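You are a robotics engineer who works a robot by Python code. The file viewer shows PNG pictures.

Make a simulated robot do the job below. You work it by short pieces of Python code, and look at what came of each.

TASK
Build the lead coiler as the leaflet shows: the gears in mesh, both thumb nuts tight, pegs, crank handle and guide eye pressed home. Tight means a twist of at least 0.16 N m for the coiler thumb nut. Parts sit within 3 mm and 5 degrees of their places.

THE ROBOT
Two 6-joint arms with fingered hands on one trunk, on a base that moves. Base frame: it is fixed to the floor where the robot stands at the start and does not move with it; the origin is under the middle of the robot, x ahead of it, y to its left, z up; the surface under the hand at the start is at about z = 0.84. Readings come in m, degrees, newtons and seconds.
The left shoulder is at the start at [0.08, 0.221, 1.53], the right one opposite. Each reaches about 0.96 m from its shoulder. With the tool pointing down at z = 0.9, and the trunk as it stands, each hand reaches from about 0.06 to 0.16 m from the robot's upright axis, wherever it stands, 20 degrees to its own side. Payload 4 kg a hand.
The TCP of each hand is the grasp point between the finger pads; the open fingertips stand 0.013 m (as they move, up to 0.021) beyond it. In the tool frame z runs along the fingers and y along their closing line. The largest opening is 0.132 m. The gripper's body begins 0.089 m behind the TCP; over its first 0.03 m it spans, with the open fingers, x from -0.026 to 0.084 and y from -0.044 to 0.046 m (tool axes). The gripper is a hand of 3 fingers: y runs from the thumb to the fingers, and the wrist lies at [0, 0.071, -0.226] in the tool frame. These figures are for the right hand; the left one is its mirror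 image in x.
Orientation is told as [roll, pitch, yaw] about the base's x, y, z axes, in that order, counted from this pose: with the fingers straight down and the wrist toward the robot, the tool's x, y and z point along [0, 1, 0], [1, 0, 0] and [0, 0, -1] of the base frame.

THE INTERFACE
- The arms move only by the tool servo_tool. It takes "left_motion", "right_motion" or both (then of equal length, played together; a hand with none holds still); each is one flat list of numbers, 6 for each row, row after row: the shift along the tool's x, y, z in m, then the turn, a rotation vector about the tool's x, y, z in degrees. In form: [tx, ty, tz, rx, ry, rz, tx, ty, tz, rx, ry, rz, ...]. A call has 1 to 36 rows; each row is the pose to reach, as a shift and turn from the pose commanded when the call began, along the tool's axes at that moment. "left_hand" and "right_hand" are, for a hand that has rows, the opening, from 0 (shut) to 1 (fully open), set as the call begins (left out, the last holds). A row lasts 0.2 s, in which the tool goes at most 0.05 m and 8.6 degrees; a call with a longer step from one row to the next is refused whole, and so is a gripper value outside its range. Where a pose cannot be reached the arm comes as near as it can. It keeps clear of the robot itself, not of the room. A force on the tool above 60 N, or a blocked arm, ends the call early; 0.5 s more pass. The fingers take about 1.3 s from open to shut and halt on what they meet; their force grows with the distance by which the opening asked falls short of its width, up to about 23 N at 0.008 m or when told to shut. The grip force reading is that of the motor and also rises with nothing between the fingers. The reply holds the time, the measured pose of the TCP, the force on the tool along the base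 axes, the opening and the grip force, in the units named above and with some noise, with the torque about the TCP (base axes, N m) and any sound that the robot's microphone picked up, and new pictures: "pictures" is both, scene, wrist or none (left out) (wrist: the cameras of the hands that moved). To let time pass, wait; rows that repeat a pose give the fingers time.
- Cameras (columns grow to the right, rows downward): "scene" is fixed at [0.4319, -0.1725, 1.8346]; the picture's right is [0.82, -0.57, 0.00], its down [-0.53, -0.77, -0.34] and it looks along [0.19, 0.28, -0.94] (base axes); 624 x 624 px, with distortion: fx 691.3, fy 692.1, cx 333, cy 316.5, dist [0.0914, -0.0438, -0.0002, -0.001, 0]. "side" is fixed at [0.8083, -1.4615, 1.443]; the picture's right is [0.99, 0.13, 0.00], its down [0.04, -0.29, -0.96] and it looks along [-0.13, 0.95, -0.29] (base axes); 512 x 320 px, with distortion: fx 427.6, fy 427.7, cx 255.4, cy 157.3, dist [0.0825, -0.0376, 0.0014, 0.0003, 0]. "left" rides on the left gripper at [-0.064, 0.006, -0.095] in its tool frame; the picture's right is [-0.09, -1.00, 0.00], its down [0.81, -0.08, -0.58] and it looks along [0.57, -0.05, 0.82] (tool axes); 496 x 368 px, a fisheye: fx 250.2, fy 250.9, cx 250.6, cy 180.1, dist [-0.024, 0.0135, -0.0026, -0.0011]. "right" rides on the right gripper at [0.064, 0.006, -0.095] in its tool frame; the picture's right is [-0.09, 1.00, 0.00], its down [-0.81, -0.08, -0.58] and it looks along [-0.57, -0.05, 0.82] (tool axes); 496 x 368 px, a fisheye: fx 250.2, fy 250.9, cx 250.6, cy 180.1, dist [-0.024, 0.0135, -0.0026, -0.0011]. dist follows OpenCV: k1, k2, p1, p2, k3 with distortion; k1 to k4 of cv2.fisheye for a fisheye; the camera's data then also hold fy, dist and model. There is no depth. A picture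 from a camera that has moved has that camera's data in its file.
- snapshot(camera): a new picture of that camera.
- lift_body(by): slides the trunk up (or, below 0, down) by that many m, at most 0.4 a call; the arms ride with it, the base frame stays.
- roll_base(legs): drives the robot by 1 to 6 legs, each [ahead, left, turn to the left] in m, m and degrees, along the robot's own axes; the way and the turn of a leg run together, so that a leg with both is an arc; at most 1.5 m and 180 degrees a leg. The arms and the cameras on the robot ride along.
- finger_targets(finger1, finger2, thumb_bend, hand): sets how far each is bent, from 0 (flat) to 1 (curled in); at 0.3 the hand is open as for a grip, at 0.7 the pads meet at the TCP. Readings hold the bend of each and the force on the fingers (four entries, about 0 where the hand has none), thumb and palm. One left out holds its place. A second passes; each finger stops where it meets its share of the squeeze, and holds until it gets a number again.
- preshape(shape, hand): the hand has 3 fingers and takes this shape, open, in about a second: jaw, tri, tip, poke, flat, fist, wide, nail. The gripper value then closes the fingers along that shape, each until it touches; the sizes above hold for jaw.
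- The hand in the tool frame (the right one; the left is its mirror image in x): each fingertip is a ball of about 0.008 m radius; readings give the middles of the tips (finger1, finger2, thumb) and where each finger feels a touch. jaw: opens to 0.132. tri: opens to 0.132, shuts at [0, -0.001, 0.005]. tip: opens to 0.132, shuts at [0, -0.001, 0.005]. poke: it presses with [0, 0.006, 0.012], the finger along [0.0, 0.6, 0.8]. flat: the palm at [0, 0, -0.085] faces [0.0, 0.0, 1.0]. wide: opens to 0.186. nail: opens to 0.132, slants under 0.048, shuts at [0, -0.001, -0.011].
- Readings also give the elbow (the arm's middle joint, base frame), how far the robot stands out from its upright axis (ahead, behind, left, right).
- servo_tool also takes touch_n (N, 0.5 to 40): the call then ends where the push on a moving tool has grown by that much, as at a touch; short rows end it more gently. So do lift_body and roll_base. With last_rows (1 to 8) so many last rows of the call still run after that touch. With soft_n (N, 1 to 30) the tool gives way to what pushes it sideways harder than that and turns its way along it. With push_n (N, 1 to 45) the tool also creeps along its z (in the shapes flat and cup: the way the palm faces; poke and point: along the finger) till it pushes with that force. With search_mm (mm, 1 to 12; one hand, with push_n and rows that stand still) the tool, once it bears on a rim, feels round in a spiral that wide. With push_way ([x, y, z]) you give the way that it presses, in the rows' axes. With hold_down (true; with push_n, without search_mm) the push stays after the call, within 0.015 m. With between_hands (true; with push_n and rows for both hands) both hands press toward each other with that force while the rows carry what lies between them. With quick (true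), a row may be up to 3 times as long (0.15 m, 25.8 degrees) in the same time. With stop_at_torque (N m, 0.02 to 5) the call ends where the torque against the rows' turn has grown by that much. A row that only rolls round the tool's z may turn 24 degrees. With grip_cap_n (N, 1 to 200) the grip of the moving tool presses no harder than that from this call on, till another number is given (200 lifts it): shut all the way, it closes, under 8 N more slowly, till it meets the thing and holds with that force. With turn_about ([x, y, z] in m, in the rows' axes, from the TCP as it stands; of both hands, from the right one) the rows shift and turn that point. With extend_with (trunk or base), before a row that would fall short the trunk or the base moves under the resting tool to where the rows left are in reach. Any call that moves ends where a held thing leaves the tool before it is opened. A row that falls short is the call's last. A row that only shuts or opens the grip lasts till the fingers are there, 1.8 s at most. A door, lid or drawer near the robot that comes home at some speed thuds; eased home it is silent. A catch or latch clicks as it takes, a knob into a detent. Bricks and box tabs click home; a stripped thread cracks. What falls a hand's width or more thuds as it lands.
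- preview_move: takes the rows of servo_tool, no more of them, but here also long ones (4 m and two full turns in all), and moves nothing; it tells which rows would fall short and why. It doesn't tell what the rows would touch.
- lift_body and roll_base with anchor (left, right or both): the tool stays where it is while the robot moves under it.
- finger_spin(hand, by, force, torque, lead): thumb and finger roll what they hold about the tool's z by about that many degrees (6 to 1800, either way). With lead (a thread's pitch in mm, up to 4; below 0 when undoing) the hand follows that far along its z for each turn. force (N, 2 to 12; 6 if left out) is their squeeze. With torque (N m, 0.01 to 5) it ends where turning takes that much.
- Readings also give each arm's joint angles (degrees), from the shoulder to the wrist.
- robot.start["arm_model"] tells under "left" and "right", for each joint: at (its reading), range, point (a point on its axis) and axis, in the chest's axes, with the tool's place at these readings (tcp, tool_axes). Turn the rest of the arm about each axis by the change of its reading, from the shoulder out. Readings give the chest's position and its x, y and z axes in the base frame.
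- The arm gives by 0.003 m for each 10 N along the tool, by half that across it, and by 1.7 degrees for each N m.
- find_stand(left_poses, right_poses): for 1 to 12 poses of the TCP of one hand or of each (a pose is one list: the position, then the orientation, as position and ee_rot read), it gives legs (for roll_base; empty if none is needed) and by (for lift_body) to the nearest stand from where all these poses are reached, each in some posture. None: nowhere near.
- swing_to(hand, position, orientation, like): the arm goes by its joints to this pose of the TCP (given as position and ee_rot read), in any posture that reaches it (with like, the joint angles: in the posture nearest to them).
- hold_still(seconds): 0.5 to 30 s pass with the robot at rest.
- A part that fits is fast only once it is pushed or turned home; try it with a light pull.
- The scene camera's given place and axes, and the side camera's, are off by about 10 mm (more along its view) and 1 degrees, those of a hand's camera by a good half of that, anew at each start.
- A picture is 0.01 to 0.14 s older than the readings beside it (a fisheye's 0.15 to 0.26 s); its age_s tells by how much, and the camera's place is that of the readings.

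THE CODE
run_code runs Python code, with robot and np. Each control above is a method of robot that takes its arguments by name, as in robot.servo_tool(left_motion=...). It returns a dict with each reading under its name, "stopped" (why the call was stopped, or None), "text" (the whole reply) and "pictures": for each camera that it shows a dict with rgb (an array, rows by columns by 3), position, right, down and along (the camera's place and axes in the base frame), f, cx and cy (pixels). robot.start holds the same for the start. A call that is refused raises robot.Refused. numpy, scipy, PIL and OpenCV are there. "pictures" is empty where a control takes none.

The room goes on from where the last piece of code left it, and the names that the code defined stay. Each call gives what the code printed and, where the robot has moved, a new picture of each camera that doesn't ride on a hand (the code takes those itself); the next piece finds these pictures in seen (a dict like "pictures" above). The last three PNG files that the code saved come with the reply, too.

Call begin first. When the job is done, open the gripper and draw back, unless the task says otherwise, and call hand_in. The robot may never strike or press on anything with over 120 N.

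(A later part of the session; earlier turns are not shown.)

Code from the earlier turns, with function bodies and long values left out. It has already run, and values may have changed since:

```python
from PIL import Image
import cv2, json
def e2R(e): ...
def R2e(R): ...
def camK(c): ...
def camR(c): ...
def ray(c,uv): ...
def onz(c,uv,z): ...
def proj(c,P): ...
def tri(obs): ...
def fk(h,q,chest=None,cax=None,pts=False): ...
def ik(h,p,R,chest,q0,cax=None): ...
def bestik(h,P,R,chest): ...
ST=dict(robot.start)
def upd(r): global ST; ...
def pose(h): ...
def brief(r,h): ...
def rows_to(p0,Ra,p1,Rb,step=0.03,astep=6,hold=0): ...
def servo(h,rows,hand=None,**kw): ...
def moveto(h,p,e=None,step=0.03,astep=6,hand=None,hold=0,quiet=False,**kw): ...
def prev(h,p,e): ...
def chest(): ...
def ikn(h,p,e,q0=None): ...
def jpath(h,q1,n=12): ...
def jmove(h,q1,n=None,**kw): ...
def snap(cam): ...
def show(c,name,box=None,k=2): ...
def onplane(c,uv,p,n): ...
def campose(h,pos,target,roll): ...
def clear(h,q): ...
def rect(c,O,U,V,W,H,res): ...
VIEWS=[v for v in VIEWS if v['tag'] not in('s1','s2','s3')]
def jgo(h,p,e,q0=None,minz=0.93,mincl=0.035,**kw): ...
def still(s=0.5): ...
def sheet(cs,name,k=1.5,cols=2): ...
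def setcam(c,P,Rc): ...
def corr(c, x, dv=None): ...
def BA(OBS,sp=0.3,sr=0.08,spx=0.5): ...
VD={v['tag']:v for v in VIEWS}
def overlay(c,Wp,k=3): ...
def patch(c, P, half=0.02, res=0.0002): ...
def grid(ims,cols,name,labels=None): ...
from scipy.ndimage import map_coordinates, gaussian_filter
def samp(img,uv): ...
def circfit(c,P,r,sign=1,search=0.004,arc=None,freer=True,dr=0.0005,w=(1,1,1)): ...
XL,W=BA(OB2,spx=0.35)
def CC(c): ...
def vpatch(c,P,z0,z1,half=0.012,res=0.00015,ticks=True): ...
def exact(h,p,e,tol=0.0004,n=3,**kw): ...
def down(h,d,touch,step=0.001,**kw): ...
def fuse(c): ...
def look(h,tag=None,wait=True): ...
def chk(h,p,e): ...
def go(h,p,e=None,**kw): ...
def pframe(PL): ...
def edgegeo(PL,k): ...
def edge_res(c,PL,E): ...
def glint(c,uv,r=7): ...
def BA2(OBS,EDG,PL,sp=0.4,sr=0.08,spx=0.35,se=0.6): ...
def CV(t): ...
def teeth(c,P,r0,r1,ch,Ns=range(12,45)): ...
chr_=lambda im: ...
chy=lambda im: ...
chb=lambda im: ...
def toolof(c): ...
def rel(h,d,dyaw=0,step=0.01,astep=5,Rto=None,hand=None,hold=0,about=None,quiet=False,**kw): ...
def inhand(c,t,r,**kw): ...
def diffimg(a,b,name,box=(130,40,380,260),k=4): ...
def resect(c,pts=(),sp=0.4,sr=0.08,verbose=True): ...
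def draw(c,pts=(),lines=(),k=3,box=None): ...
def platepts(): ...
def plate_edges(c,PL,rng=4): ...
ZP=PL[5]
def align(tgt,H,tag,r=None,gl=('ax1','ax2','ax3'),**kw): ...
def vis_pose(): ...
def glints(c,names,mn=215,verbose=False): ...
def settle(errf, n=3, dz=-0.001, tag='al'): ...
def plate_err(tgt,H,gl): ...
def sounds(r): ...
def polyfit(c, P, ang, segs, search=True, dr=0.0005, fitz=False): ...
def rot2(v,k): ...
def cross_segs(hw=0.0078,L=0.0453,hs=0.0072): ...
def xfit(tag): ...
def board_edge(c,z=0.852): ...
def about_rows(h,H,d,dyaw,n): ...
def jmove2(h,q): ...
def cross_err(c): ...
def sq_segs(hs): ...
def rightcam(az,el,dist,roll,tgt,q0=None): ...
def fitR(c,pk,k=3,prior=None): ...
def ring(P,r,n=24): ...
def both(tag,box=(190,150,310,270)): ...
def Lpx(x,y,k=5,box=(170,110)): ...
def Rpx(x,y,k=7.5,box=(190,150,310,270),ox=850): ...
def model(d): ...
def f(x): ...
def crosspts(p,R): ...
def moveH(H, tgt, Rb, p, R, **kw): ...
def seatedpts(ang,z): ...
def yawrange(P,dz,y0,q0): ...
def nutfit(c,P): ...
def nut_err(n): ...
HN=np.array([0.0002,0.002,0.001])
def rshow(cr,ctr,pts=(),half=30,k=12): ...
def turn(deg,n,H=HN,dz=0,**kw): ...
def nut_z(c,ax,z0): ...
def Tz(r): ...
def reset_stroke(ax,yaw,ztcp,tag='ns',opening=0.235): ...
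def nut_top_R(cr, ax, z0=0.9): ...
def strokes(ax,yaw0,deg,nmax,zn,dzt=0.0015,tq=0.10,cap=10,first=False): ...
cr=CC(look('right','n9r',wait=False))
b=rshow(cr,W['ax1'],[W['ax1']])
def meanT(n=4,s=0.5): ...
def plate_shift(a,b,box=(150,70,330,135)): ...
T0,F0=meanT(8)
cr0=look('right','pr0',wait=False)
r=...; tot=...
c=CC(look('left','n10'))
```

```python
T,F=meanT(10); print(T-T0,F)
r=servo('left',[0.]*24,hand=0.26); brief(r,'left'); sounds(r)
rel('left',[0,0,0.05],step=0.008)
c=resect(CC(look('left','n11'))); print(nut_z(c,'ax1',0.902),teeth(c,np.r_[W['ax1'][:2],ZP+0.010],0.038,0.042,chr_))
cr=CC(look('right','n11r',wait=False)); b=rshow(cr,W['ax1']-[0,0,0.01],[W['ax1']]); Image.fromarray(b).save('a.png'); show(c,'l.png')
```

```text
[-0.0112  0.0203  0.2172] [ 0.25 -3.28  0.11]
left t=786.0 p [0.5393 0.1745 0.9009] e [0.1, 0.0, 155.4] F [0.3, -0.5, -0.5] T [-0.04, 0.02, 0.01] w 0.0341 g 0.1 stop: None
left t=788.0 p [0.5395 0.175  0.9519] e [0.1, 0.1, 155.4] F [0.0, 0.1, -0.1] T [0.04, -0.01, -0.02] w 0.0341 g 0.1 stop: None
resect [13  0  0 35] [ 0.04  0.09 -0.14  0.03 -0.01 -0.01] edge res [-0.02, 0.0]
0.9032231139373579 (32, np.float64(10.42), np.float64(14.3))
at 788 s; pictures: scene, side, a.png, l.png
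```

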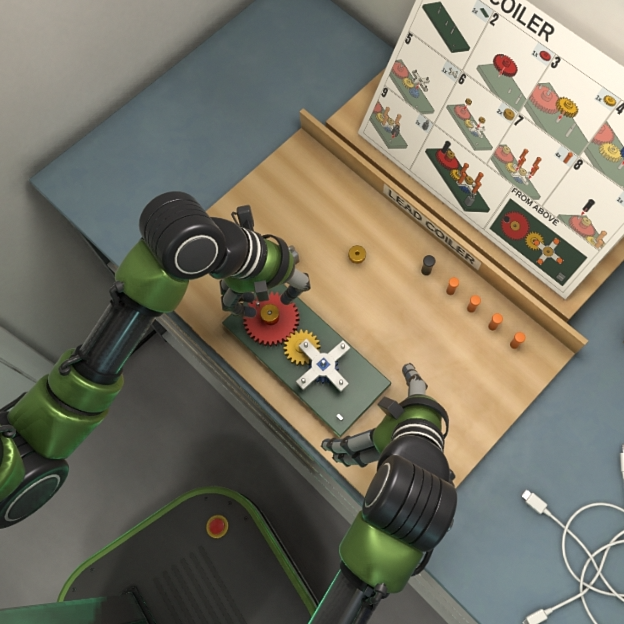

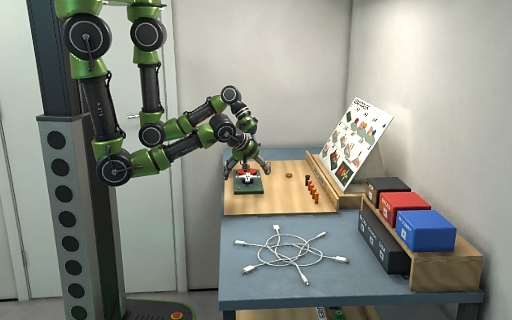

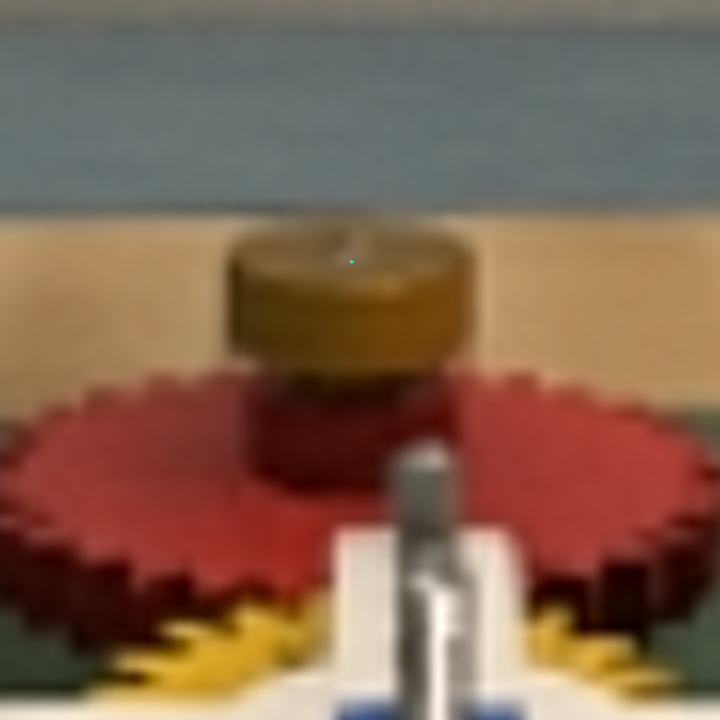

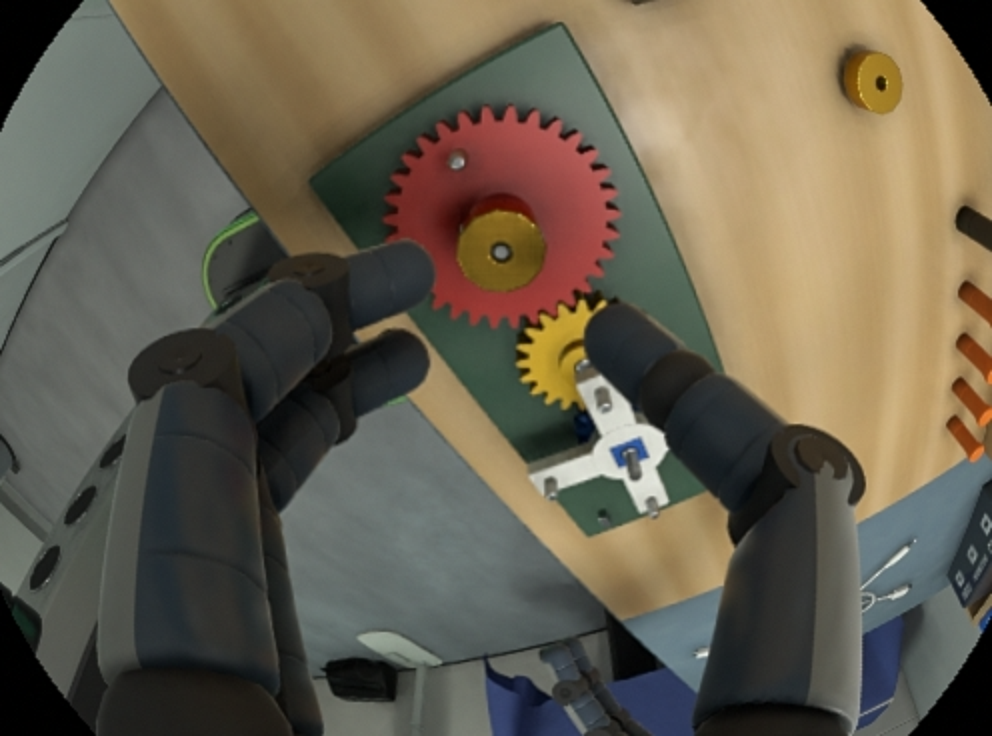

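```python
from PIL import Image
a=snap('scene'); b=snap('side'); 
Image.fromarray(a['rgb']).resize((1248,1248),Image.LANCZOS).save('scene.png')
Image.fromarray(b['rgb']).resize((1024,640),Image.LANCZOS).save('side.png')
print(pose('left'),pose('right'),ST['left_joint angles'],ST['right_joint angles'])
```

```text
(array([0.5395, 0.1747, 0.9521]), array([[-0.4163, -0.9092, -0.0007],
       [-0.9092,  0.4163, -0.0016],
       [ 0.0017,  0.    , -1.    ]])) (array([ 0.5719, -0.0347,  0.9409]), array([[ 0.2021, -0.9774, -0.0618],
       [-0.846 , -0.206 ,  0.4918],
       [-0.4934, -0.0471, -0.8685]])) [12.3, -7.7, 0.0, 128.9, 22.8, -87.5, 149.1] [-22.9, -0.8, 0.0, 114.0, 15.5, -64.8, -159.0]
at 788 s; pictures: scene.png, side.png
```

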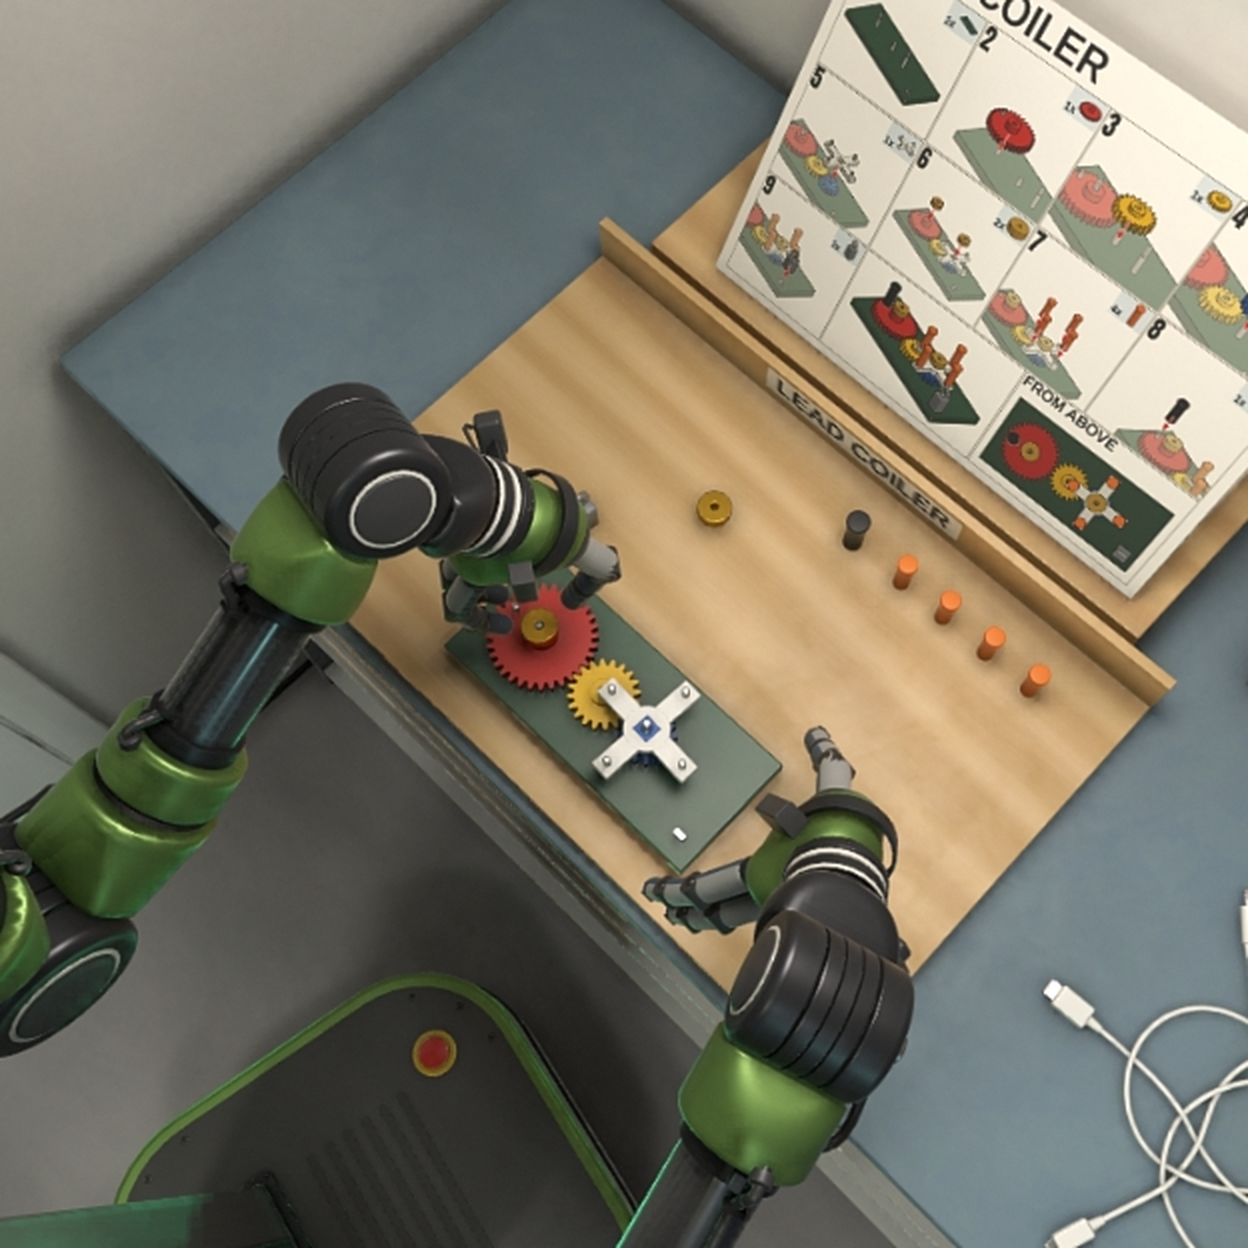

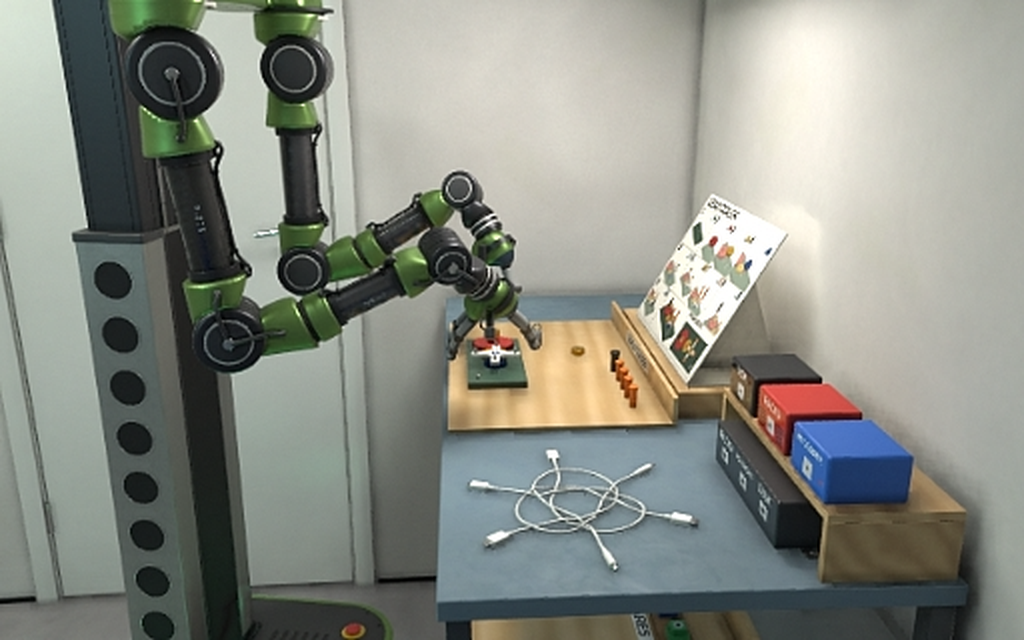

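```python
for yaw in (120,130,140,150):
    print(yaw, ikn('left',[0.7102,0.1938,0.866],[0,0,yaw]), ikn('left',[0.7102,0.1938,0.96],[0,0,yaw]), ikn('left',[0.5602,0.0669,0.91],[0,0,yaw]))
```

```text
(c, name, box=None, k=2)
(cs, name, k=1.5, cols=2)
(c, pts=(), lines=(), k=3, box=None)
120 (array([ 13.0667,  20.5499,   0.    ,  78.7992,  37.957 , -86.6114, 109.0938]), np.float64(2.601200219436252e-13)) (array([ 13.0573,  23.2571,   0.    ,  90.6385,  38.3223, -98.0707, 118.077 ]), np.float64(7.330584400546552e-13)) (array([ -1.912 ,  -2.8827,   0.    , 116.2861,  33.0247, -89.6549, 128.9404]), np.float64(5.977178860196822e-13))
130 (array([ 12.538 ,  18.6847,   0.    ,  81.5448,  35.1869, -81.1187, 117.9884]), np.float64(1.8306567260156025e-13)) (array([ 12.5288,  21.5834,   0.    ,  93.2261,  34.7567, -93.0825, 126.348 ]), np.float64(4.781096006088597e-13)) (array([ -3.1656,  -4.35  ,   0.    , 117.8199,  28.0556, -84.4581, 137.8637]), np.float64(5.997767318348771e-13))
140 (array([ 11.763 ,  17.0227,   0.    ,  83.9408,  31.293 , -75.9083, 127.4256]), np.float64(4.2216388518510144e-13)) (array([ 11.7539,  20.0827,   0.    ,  95.5074,  30.2567, -88.4894, 134.9717]), np.float64(1.4967591512501142e-13)) (array([ -4.7583,  -5.5726,   0.    , 119.065 ,  22.081 , -79.9653, 147.5796]), np.float64(1.4472398819093659e-12))
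150 (array([ 10.7559,  15.613 ,   0.    ,  85.935 ,  26.2346, -71.2066, 137.5742]), np.float64(3.538286978482801e-13)) (array([ 10.7472,  18.8033,   0.    ,  97.4222,  24.8565, -84.4603, 144.0423]), np.float64(2.3819942044817025e-13)) (array([ -6.639 ,  -6.4887,   0.    , 119.9785,  15.1525, -76.4765, 158.1129]), np.float64(5.128682281290756e-12))
at 788 s; pictures: none, as the robot has not moved
```

```python
Rb=e2R([0,0,145])
go('left',np.r_[W['nutB'][:2]-(Rb@HN)[:2],0.955],Rb,hand=0.29)
go('left',np.r_[W['nutB'][:2]-(Rb@HN)[:2],0.895],Rb,step=0.015)
c=CC(look('left','nB0'))
Q,Q2,r2=nutfit(c,W['nutB']); print(Q,Q2,r2)
Image.fromarray(draw(c,ring(Q,0.0135)+ring(Q2,0.0033,8),k=2)).save('a.png')
print(ST['left_width'],{k:v for k,v in ST.items() if 'tip' in k and k.startswith('left')})
```

```text
left t=790.3 p [0.7125 0.1915 0.9541] e [-0.2, -0.2, 144.7] F [0.7, 0.4, 0.1] T [-0.01, 0.0, 0.02] w 0.0376 g 0.0 stop: None
left t=791.6 p [0.7111 0.1939 0.8973] e [0.0, 0.1, 145.2] F [0.1, 0.0, -0.2] T [0.03, 0.03, 0.01] w 0.0376 g 0.0 stop: None
[0.7091 0.1934 0.8656] [0.7096 0.1942 0.8656] 3.6704639439729805
0.0376 {'left_fingertips': [[-0.0124, 0.0269, 0.0051], [0.0124, 0.0266, 0.005], [0.0005, -0.029, 0.0055]]}
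at 792 s; pictures: scene, side, a.png
```

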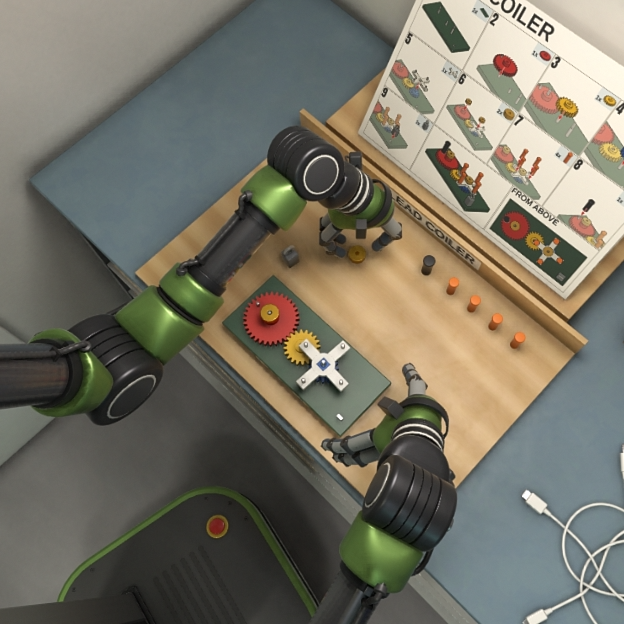

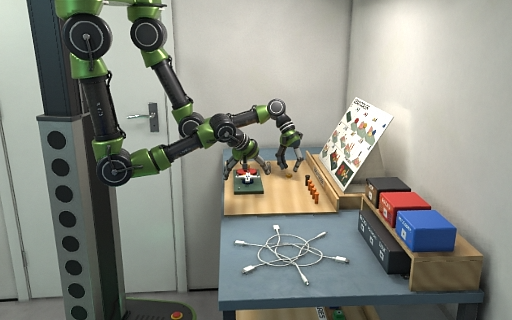

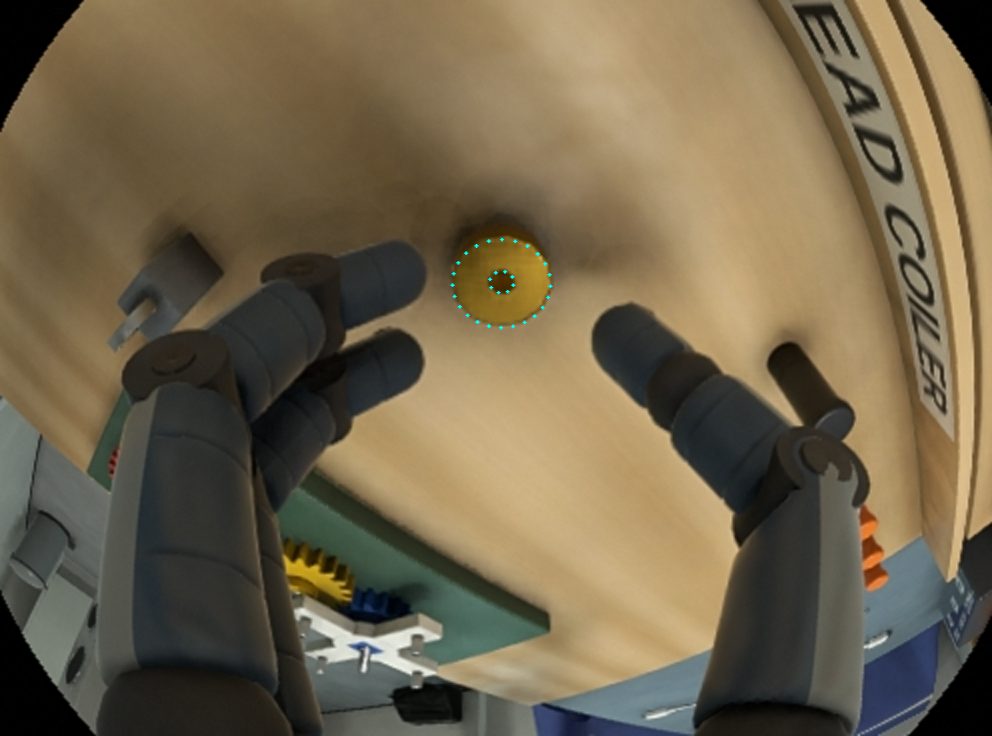

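```python
W['nutB']=np.r_[(Q[:2]+Q2[:2])/2,0.8656]
p,R=toolof(c)
moveH(np.array([0,0.002,0]),np.r_[W['nutB'][:2],0.880],Rb,p,R)
c=settle(nut_err('nutB'),3,dz=-0.002)
r=down('left',0.014,2.0)
rel('left',[0,0,0.0008])
r=servo('left',[0.]*30,hand=0.0,grip_cap_n=10); brief(r,'left'); print(r['left_fingertips'])
c=CC(look('left','nB1'))
Image.fromarray(draw(c,[],k=2)).save('a.png')
```

```text
tcp [0.7109 0.1925 0.879 ] outer-hole [-0.37 -0.78  0.  ] 3.58  err mm [  0.18   0.84 -13.44]
  tcp [0.712  0.1924 0.8777] outer-hole [-0.24 -0.8   0.  ] 3.58  err mm [ -0.21  -0.59 -12.12]
  tcp [0.7118 0.1926 0.8754] outer-hole [-0.3  -0.74  0.  ] 3.55  err mm [-0.19 -0.08 -9.83]
left t=799.0 p [0.7116 0.1925 0.867 ] e [0.0, 0.1, 145.2] F [0.0, 0.4, 1.1] T [-0.02, -0.01, 0.03] w 0.0381 g 0.1 stop: stopped in row 9 (left hand): the force on the tool changed by as much as was asked; the commanded pose now lies on the row's line, as far along as the tool got
left t=799.7 p [0.7108 0.1927 0.8679] e [0.0, 0.1, 145.2] F [-0.1, -0.4, 0.7] T [-0.02, 0.0, 0.02] w 0.0376 g 0.1 stop: None
left t=801.6 p [0.7108 0.1927 0.868 ] e [0.0, 0.1, 145.2] F [0.4, -0.3, 0.7] T [-0.03, -0.01, -0.06] w 0.0197 g 10.1 stop: None
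[[-0.0123, 0.0184, 0.0065], [0.0118, 0.0192, 0.0052], [-0.0002, -0.0171, 0.0043]]
at 802 s; pictures: scene, side, a.png
```

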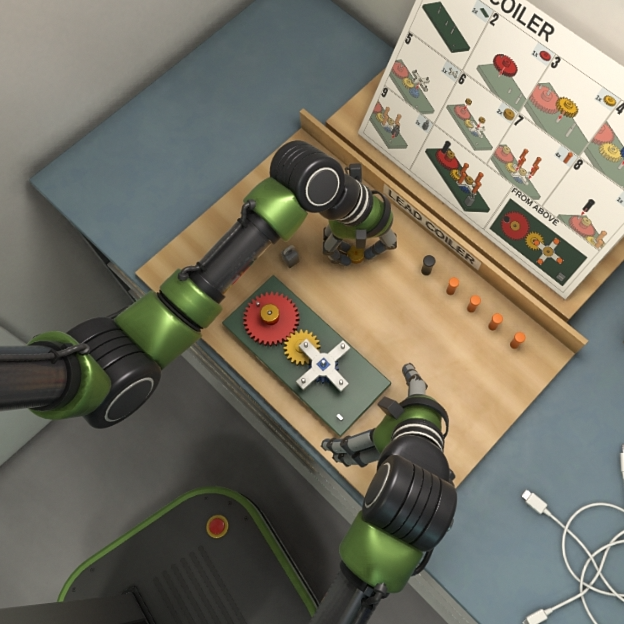

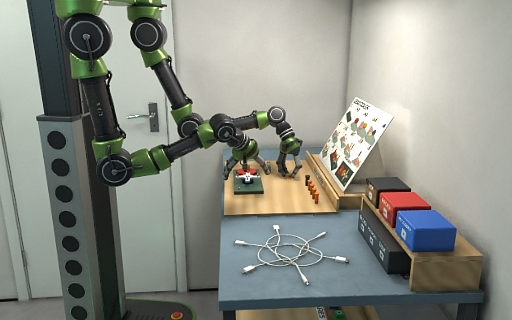

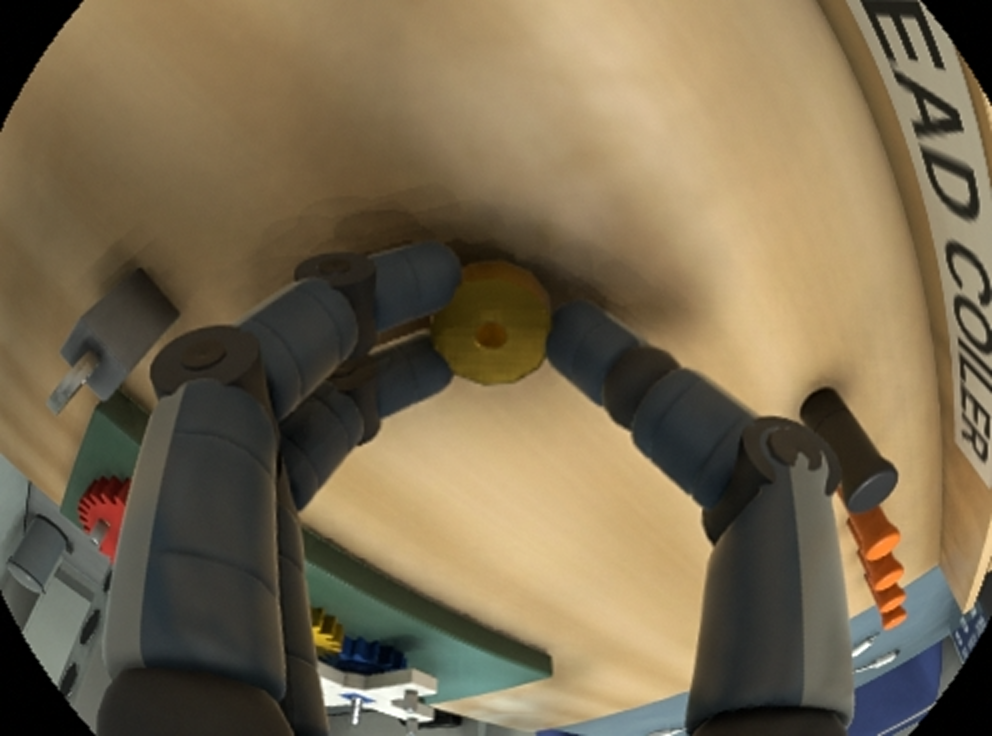

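```python
def nut_inhand(c,z=0.002):
    p,R=toolof(c); Q,Q2,r2=nutfit(c,p+R@np.array([0,0.002,z])); return R.T@(Q-p),R.T@(Q2-p),r2
print(nut_inhand(c))
rel('left',[0,0,0.006],step=0.002)
c=CC(look('left','nB2')); print(nut_inhand(c), ST['left_width'])
rel('left',[0,0,0.02],step=0.004)
c=CC(look('left','nB3')); print(nut_inhand(c), ST['left_width'])
show(c,'a.png',box=(180,100,320,230),k=6)
```

```text
(array([0.0006, 0.0033, 0.002 ]), array([0.0001, 0.0035, 0.002 ]), np.float64(3.4513243205589843))
left t=803.3 p [0.7122 0.1938 0.8741] e [0.0, 0.1, 145.2] F [-0.6, -0.8, -0.5] T [-0.01, -0.01, -0.01] w 0.0197 g 10.0 stop: None
(array([0.0006, 0.0033, 0.002 ]), array([0.0001, 0.0035, 0.002 ]), np.float64(3.4524429995564114)) 0.0197
left t=805.5 p [0.711  0.1914 0.8939] e [0.0, 0.1, 145.2] F [-1.0, 0.6, 0.3] T [0.0, 0.02, -0.01] w 0.0198 g 9.8 stop: None
(array([0.0005, 0.0031, 0.002 ]), array([0.0001, 0.0032, 0.002 ]), np.float64(3.3956635732381657)) 0.0198
at 806 s; pictures: scene, side, a.png
```

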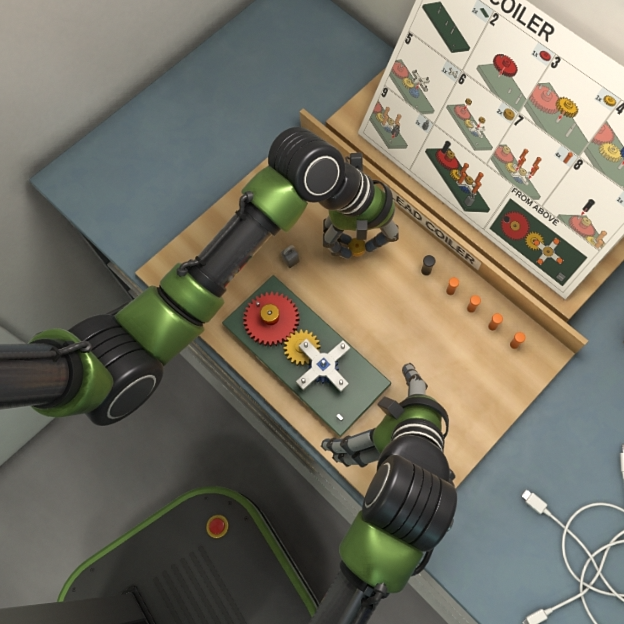

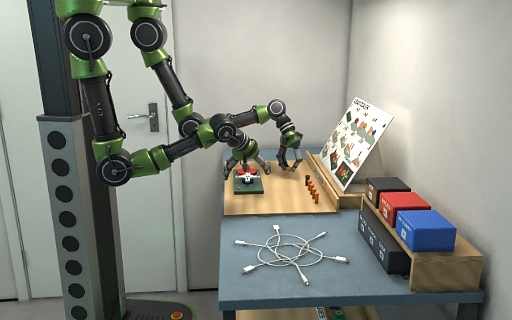

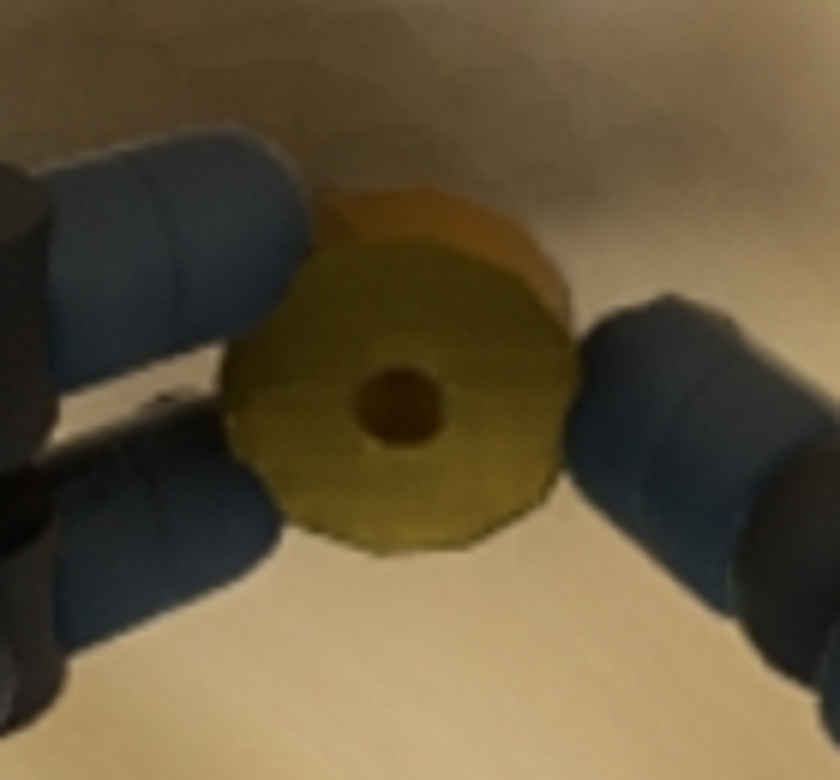

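```python
HB=np.array([0.0002,0.0033,0.002])
rel('left',[0,0,0.06],step=0.012)
Rb=e2R([0,0,155])
go('left',np.r_[W['ax3'][:2]-(Rb@HB)[:2],0.955],Rb,step=0.015)
c,e=align(W['ax3'],HB,'nB4')
print(nut_inhand(c))
p,R=toolof(c)
moveH(HB,np.r_[W['ax3'][:2],0.930],Rb,p,R)
c=settle(plate_err(W['ax3'],HB,['ax3']),3,dz=-0.001)
Image.fromarray(draw(c,platepts()+[W['ax3']],k=2)).save('a.png')
cr=CC(look('right','rB')); 
Image.fromarray(rshow(cr,W['ax3'],[W['ax3']],half=50,k=8)).save('b.png')
```

```text
left t=807.6 p [0.7111 0.1936 0.9535] e [0.0, 0.1, 145.2] F [0.2, -0.6, 0.1] T [0.02, -0.01, 0.02] w 0.0198 g 10.0 stop: None
left t=810.9 p [0.5624 0.0648 0.9561] e [-0.1, 0.0, 154.6] F [-0.1, 0.2, -0.6] T [0.0, -0.01, 0.0] w 0.0198 g 9.9 stop: None
resect [15  0  0 35] [ 0.47  0.43 -0.55  0.08 -0.06  0.01] edge res [-0.04, -0.02]
tcp [0.5634 0.0651 0.9558] [ -0.0777  -0.0069 154.6053] err mm [ -0.115    0.5925 -46.1786]
(array([0.0004, 0.0027, 0.002 ]), array([-0.0002,  0.0026,  0.002 ]), np.float64(3.441423918557837))
  tcp [0.5631 0.0652 0.9316] [  0.02  -0.05 155.12] 0  err mm [  0.17   0.46 -21.95]
  tcp [0.5634 0.0661 0.931 ] [ -0.03  -0.12 155.1 ] 0  err mm [ -0.19  -0.41 -21.42]
  tcp [0.5637 0.0655 0.93  ] [ -0.01  -0.07 155.1 ] 0  err mm [ -0.48   0.23 -20.43]
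at 817 s; pictures: scene, side, a.png, b.png
```

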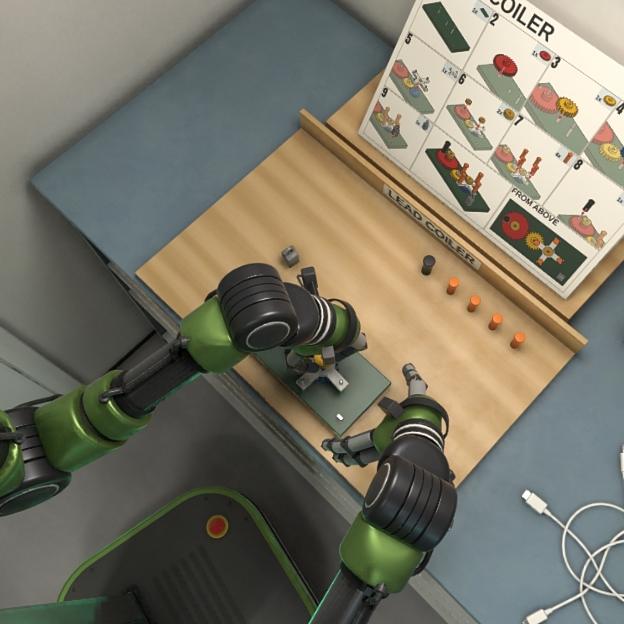

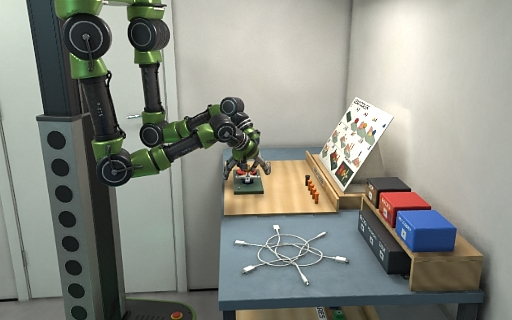

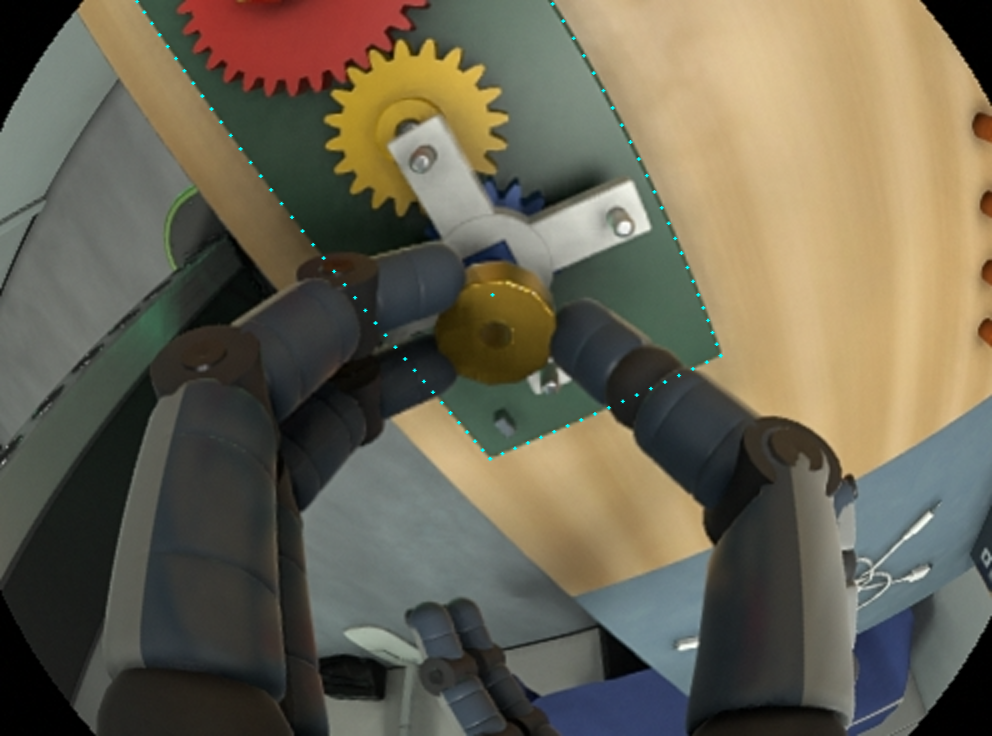

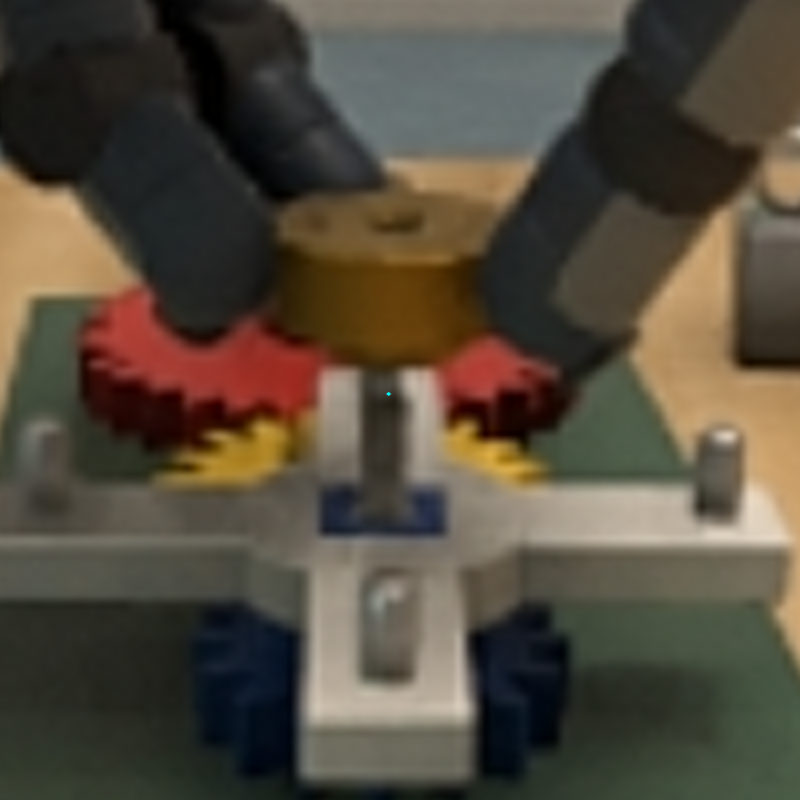

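```python
c=resect(CC(look('left','nB5'))); print(nut_inhand(c),nut_inhand(c,0.001)); p,R=toolof(c); print(p)
Q,Q2,r2=nutfit(c,p+R@HB); print(Q,Q2,W['ax3'])
Image.fromarray(vpatch(cr,W['ax3'],0.885,0.94,half=0.02,res=0.00008)).save('b.png')
Image.fromarray(draw(c,ring(Q,0.0135)+ring(Q2,0.0033,8),k=6,box=(180,100,320,230))).save('a.png')
```

```text
resect [15  0  0 30] [-0.27  0.32 -0.19  0.06  0.03 -0.01] edge res [-0.04, -0.0]
(array([0.0004, 0.0028, 0.002 ]), array([-0.0002,  0.0025,  0.002 ]), np.float64(3.4210585424978603)) (array([-0.0004,  0.0028,  0.001 ]), array([-0.0008,  0.0026,  0.001 ]), np.float64(3.387410775243872))
[0.5637 0.0662 0.9293]
[0.561  0.067  0.9273] [0.5615 0.0674 0.9273] [0.5602 0.0669 0.9076]
at 817 s; pictures: scene, side, b.png, a.png
```

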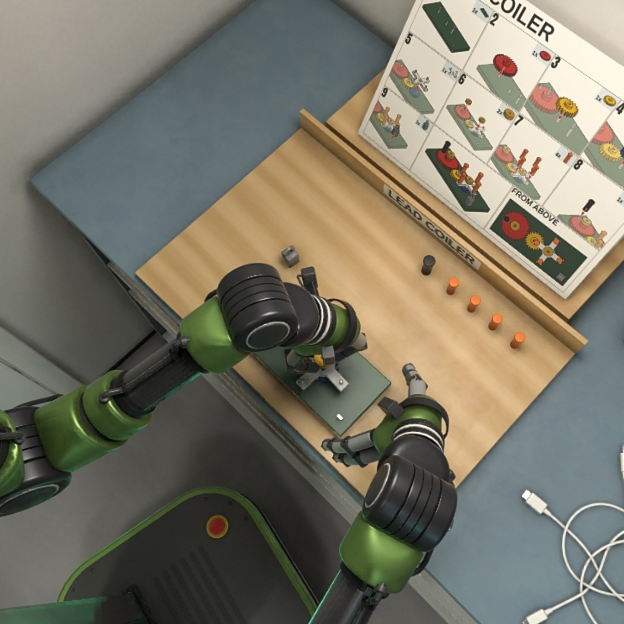

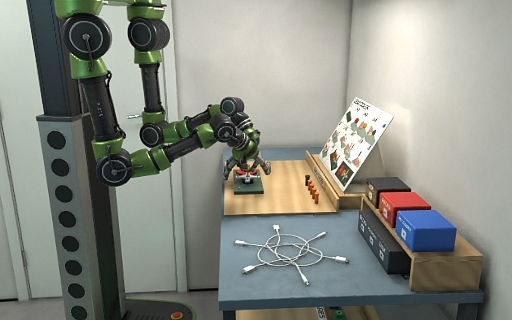

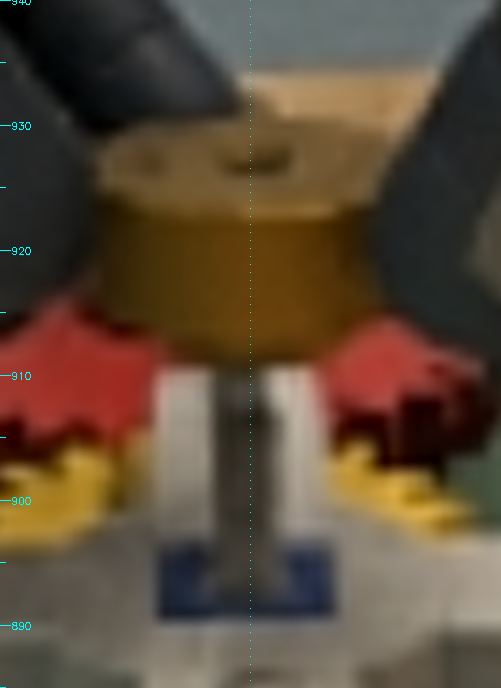

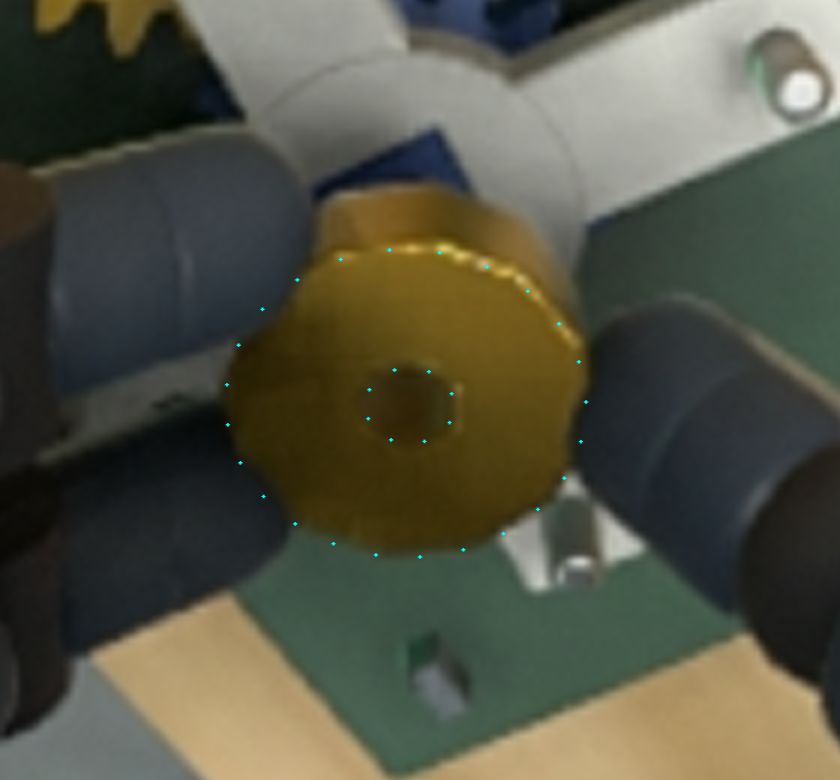

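```python
HB=np.array([0.0001,0.0026,0.002])
c=settle(plate_err(W['ax3'],HB,[]),3,dz=-0.001)
r=down('left',0.016,2.5)
c=resect(CC(look('left','nB6'))); print(nut_inhand(c)); p,R=toolof(c); print(p, W['ax3']-(p+R@HB))
cr=CC(look('right','rB',wait=False))
Image.fromarray(vpatch(cr,W['ax3'],0.885,0.94,half=0.02,res=0.00008)).save('b.png')
Image.fromarray(draw(c,[W['ax3']],k=6,box=(180,100,320,230))).save('a.png')
```

```text
tcp [0.5637 0.0662 0.9294] [ -0.1   -0.1  155.08] 0  err mm [ -1.14  -0.29 -19.75]
  tcp [0.5621 0.0662 0.9276] [  0.03  -0.06 155.13] 0  err mm [  0.48  -0.31 -17.99]
  tcp [0.5625 0.0658 0.9269] [  0.06  -0.01 155.16] 0  err mm [  0.12   0.06 -17.25]
left t=823.8 p [0.5624 0.0653 0.9142] e [0.0, 0.0, 155.1] F [0.8, -0.9, 0.0] T [-0.01, 0.0, -0.04] w 0.0195 g 10.2 stop: stopped in row 15 (left hand): the force on the tool changed by as much as was asked; the commanded pose now lies on the row's line, as far along as the tool got
resect [15  0  0 33] [ 0.24  0.09 -0.2   0.01 -0.03 -0.  ] edge res [-0.01, -0.01]
(array([0.0004, 0.0025, 0.002 ]), array([-0.0003,  0.0024,  0.002 ]), np.float64(3.457063059453387))
[0.5621 0.0651 0.9138] [ 0.0004  0.0008 -0.0042]
at 824 s; pictures: scene, side, b.png, a.png
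```

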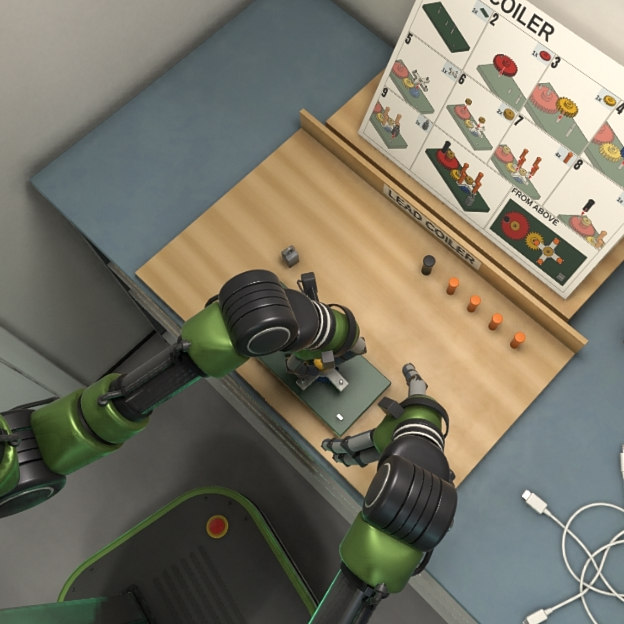

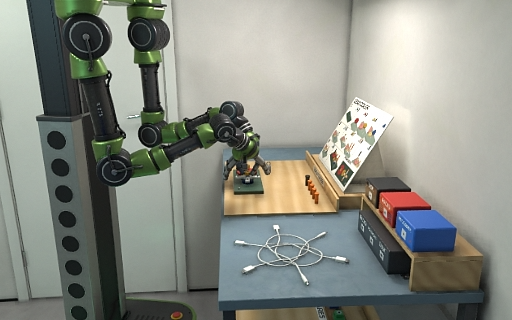

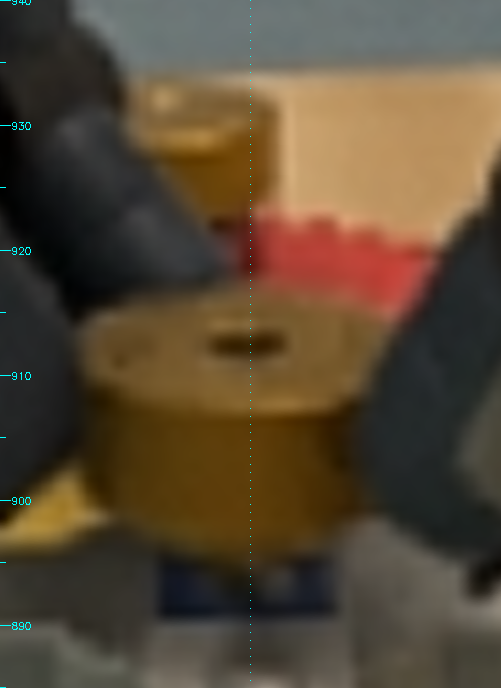

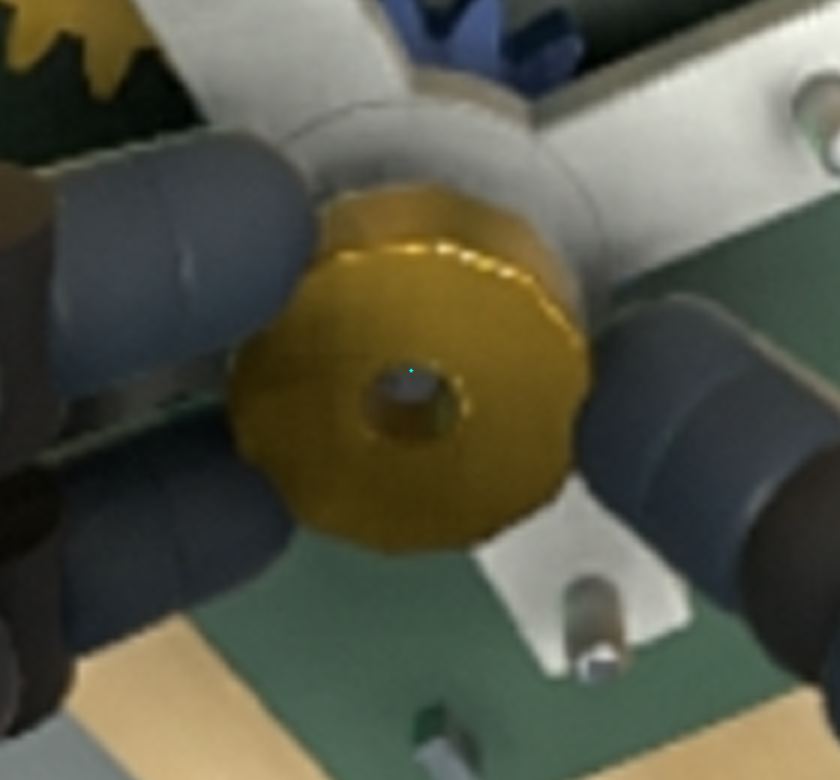

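```python
r=turn(60,15,H=HB,push_n=2,stop_at_torque=0.10)
zn=0.9120
zn,st=strokes('ax3',155,60,4,zn,dzt=0.0015)
cr=CC(look('right','rB',wait=False)); c=resect(CC(look('left','nB7')))
Image.fromarray(vpatch(cr,W['ax3'],0.885,0.925,half=0.045,res=0.0001)).save('b.png')
Image.fromarray(draw(c,[W['ax3']],k=2)).save('a.png')
```

```text
left t=828.0 p [0.5595 0.0647 0.9128] e [0.1, 0.0, 95.4] F [-1.4, 1.4, 1.7] T [0.01, -0.01, 0.06] w 0.0194 g 10.1 stop: None
nut top z 0.9126 (0.9121) right 0.9055 grip 0.0169 [-0.6, -0.3, 0.0]
left t=838.5 p [0.5597 0.0644 0.9123] e [0.0, -0.2, 94.8] F [1.4, 0.2, 1.5] T [0.02, 0.01, 0.01] w 0.0164 g 10.4 stop: None
nut top z 0.9125 (0.9122) right 0.9052 grip 0.0173 [0.6, 0.3, 0.4]
left t=848.8 p [0.5607 0.0645 0.9118] e [-0.1, 0.1, 95.3] F [1.4, 1.2, 2.3] T [0.01, 0.01, 0.02] w 0.0184 g 9.9 stop: None
nut top z 0.9118 (0.9119) right 0.9052 grip 0.0188 [1.0, -0.3, -0.1]
left t=858.8 p [0.5611 0.0641 0.9126] e [0.2, -0.1, 95.0] F [-0.6, 0.2, 2.1] T [0.08, -0.04, 0.02] w 0.0201 g 9.9 stop: None
nut top z 0.9124 (0.9120) right 0.9050 grip 0.0215 [-0.3, 1.1, -0.4]
left t=868.7 p [0.5606 0.0663 0.9125] e [-0.3, 0.0, 95.2] F [1.9, -1.4, 2.0] T [0.02, 0.02, 0.05] w 0.0218 g 9.9 stop: None
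resect [25  8  0 10] [-0.19  0.23 -0.23  0.04  0.02  0.01] edge res [-0.03, 0.04, 0.06]
at 869 s; pictures: scene, side, b.png, a.png
```

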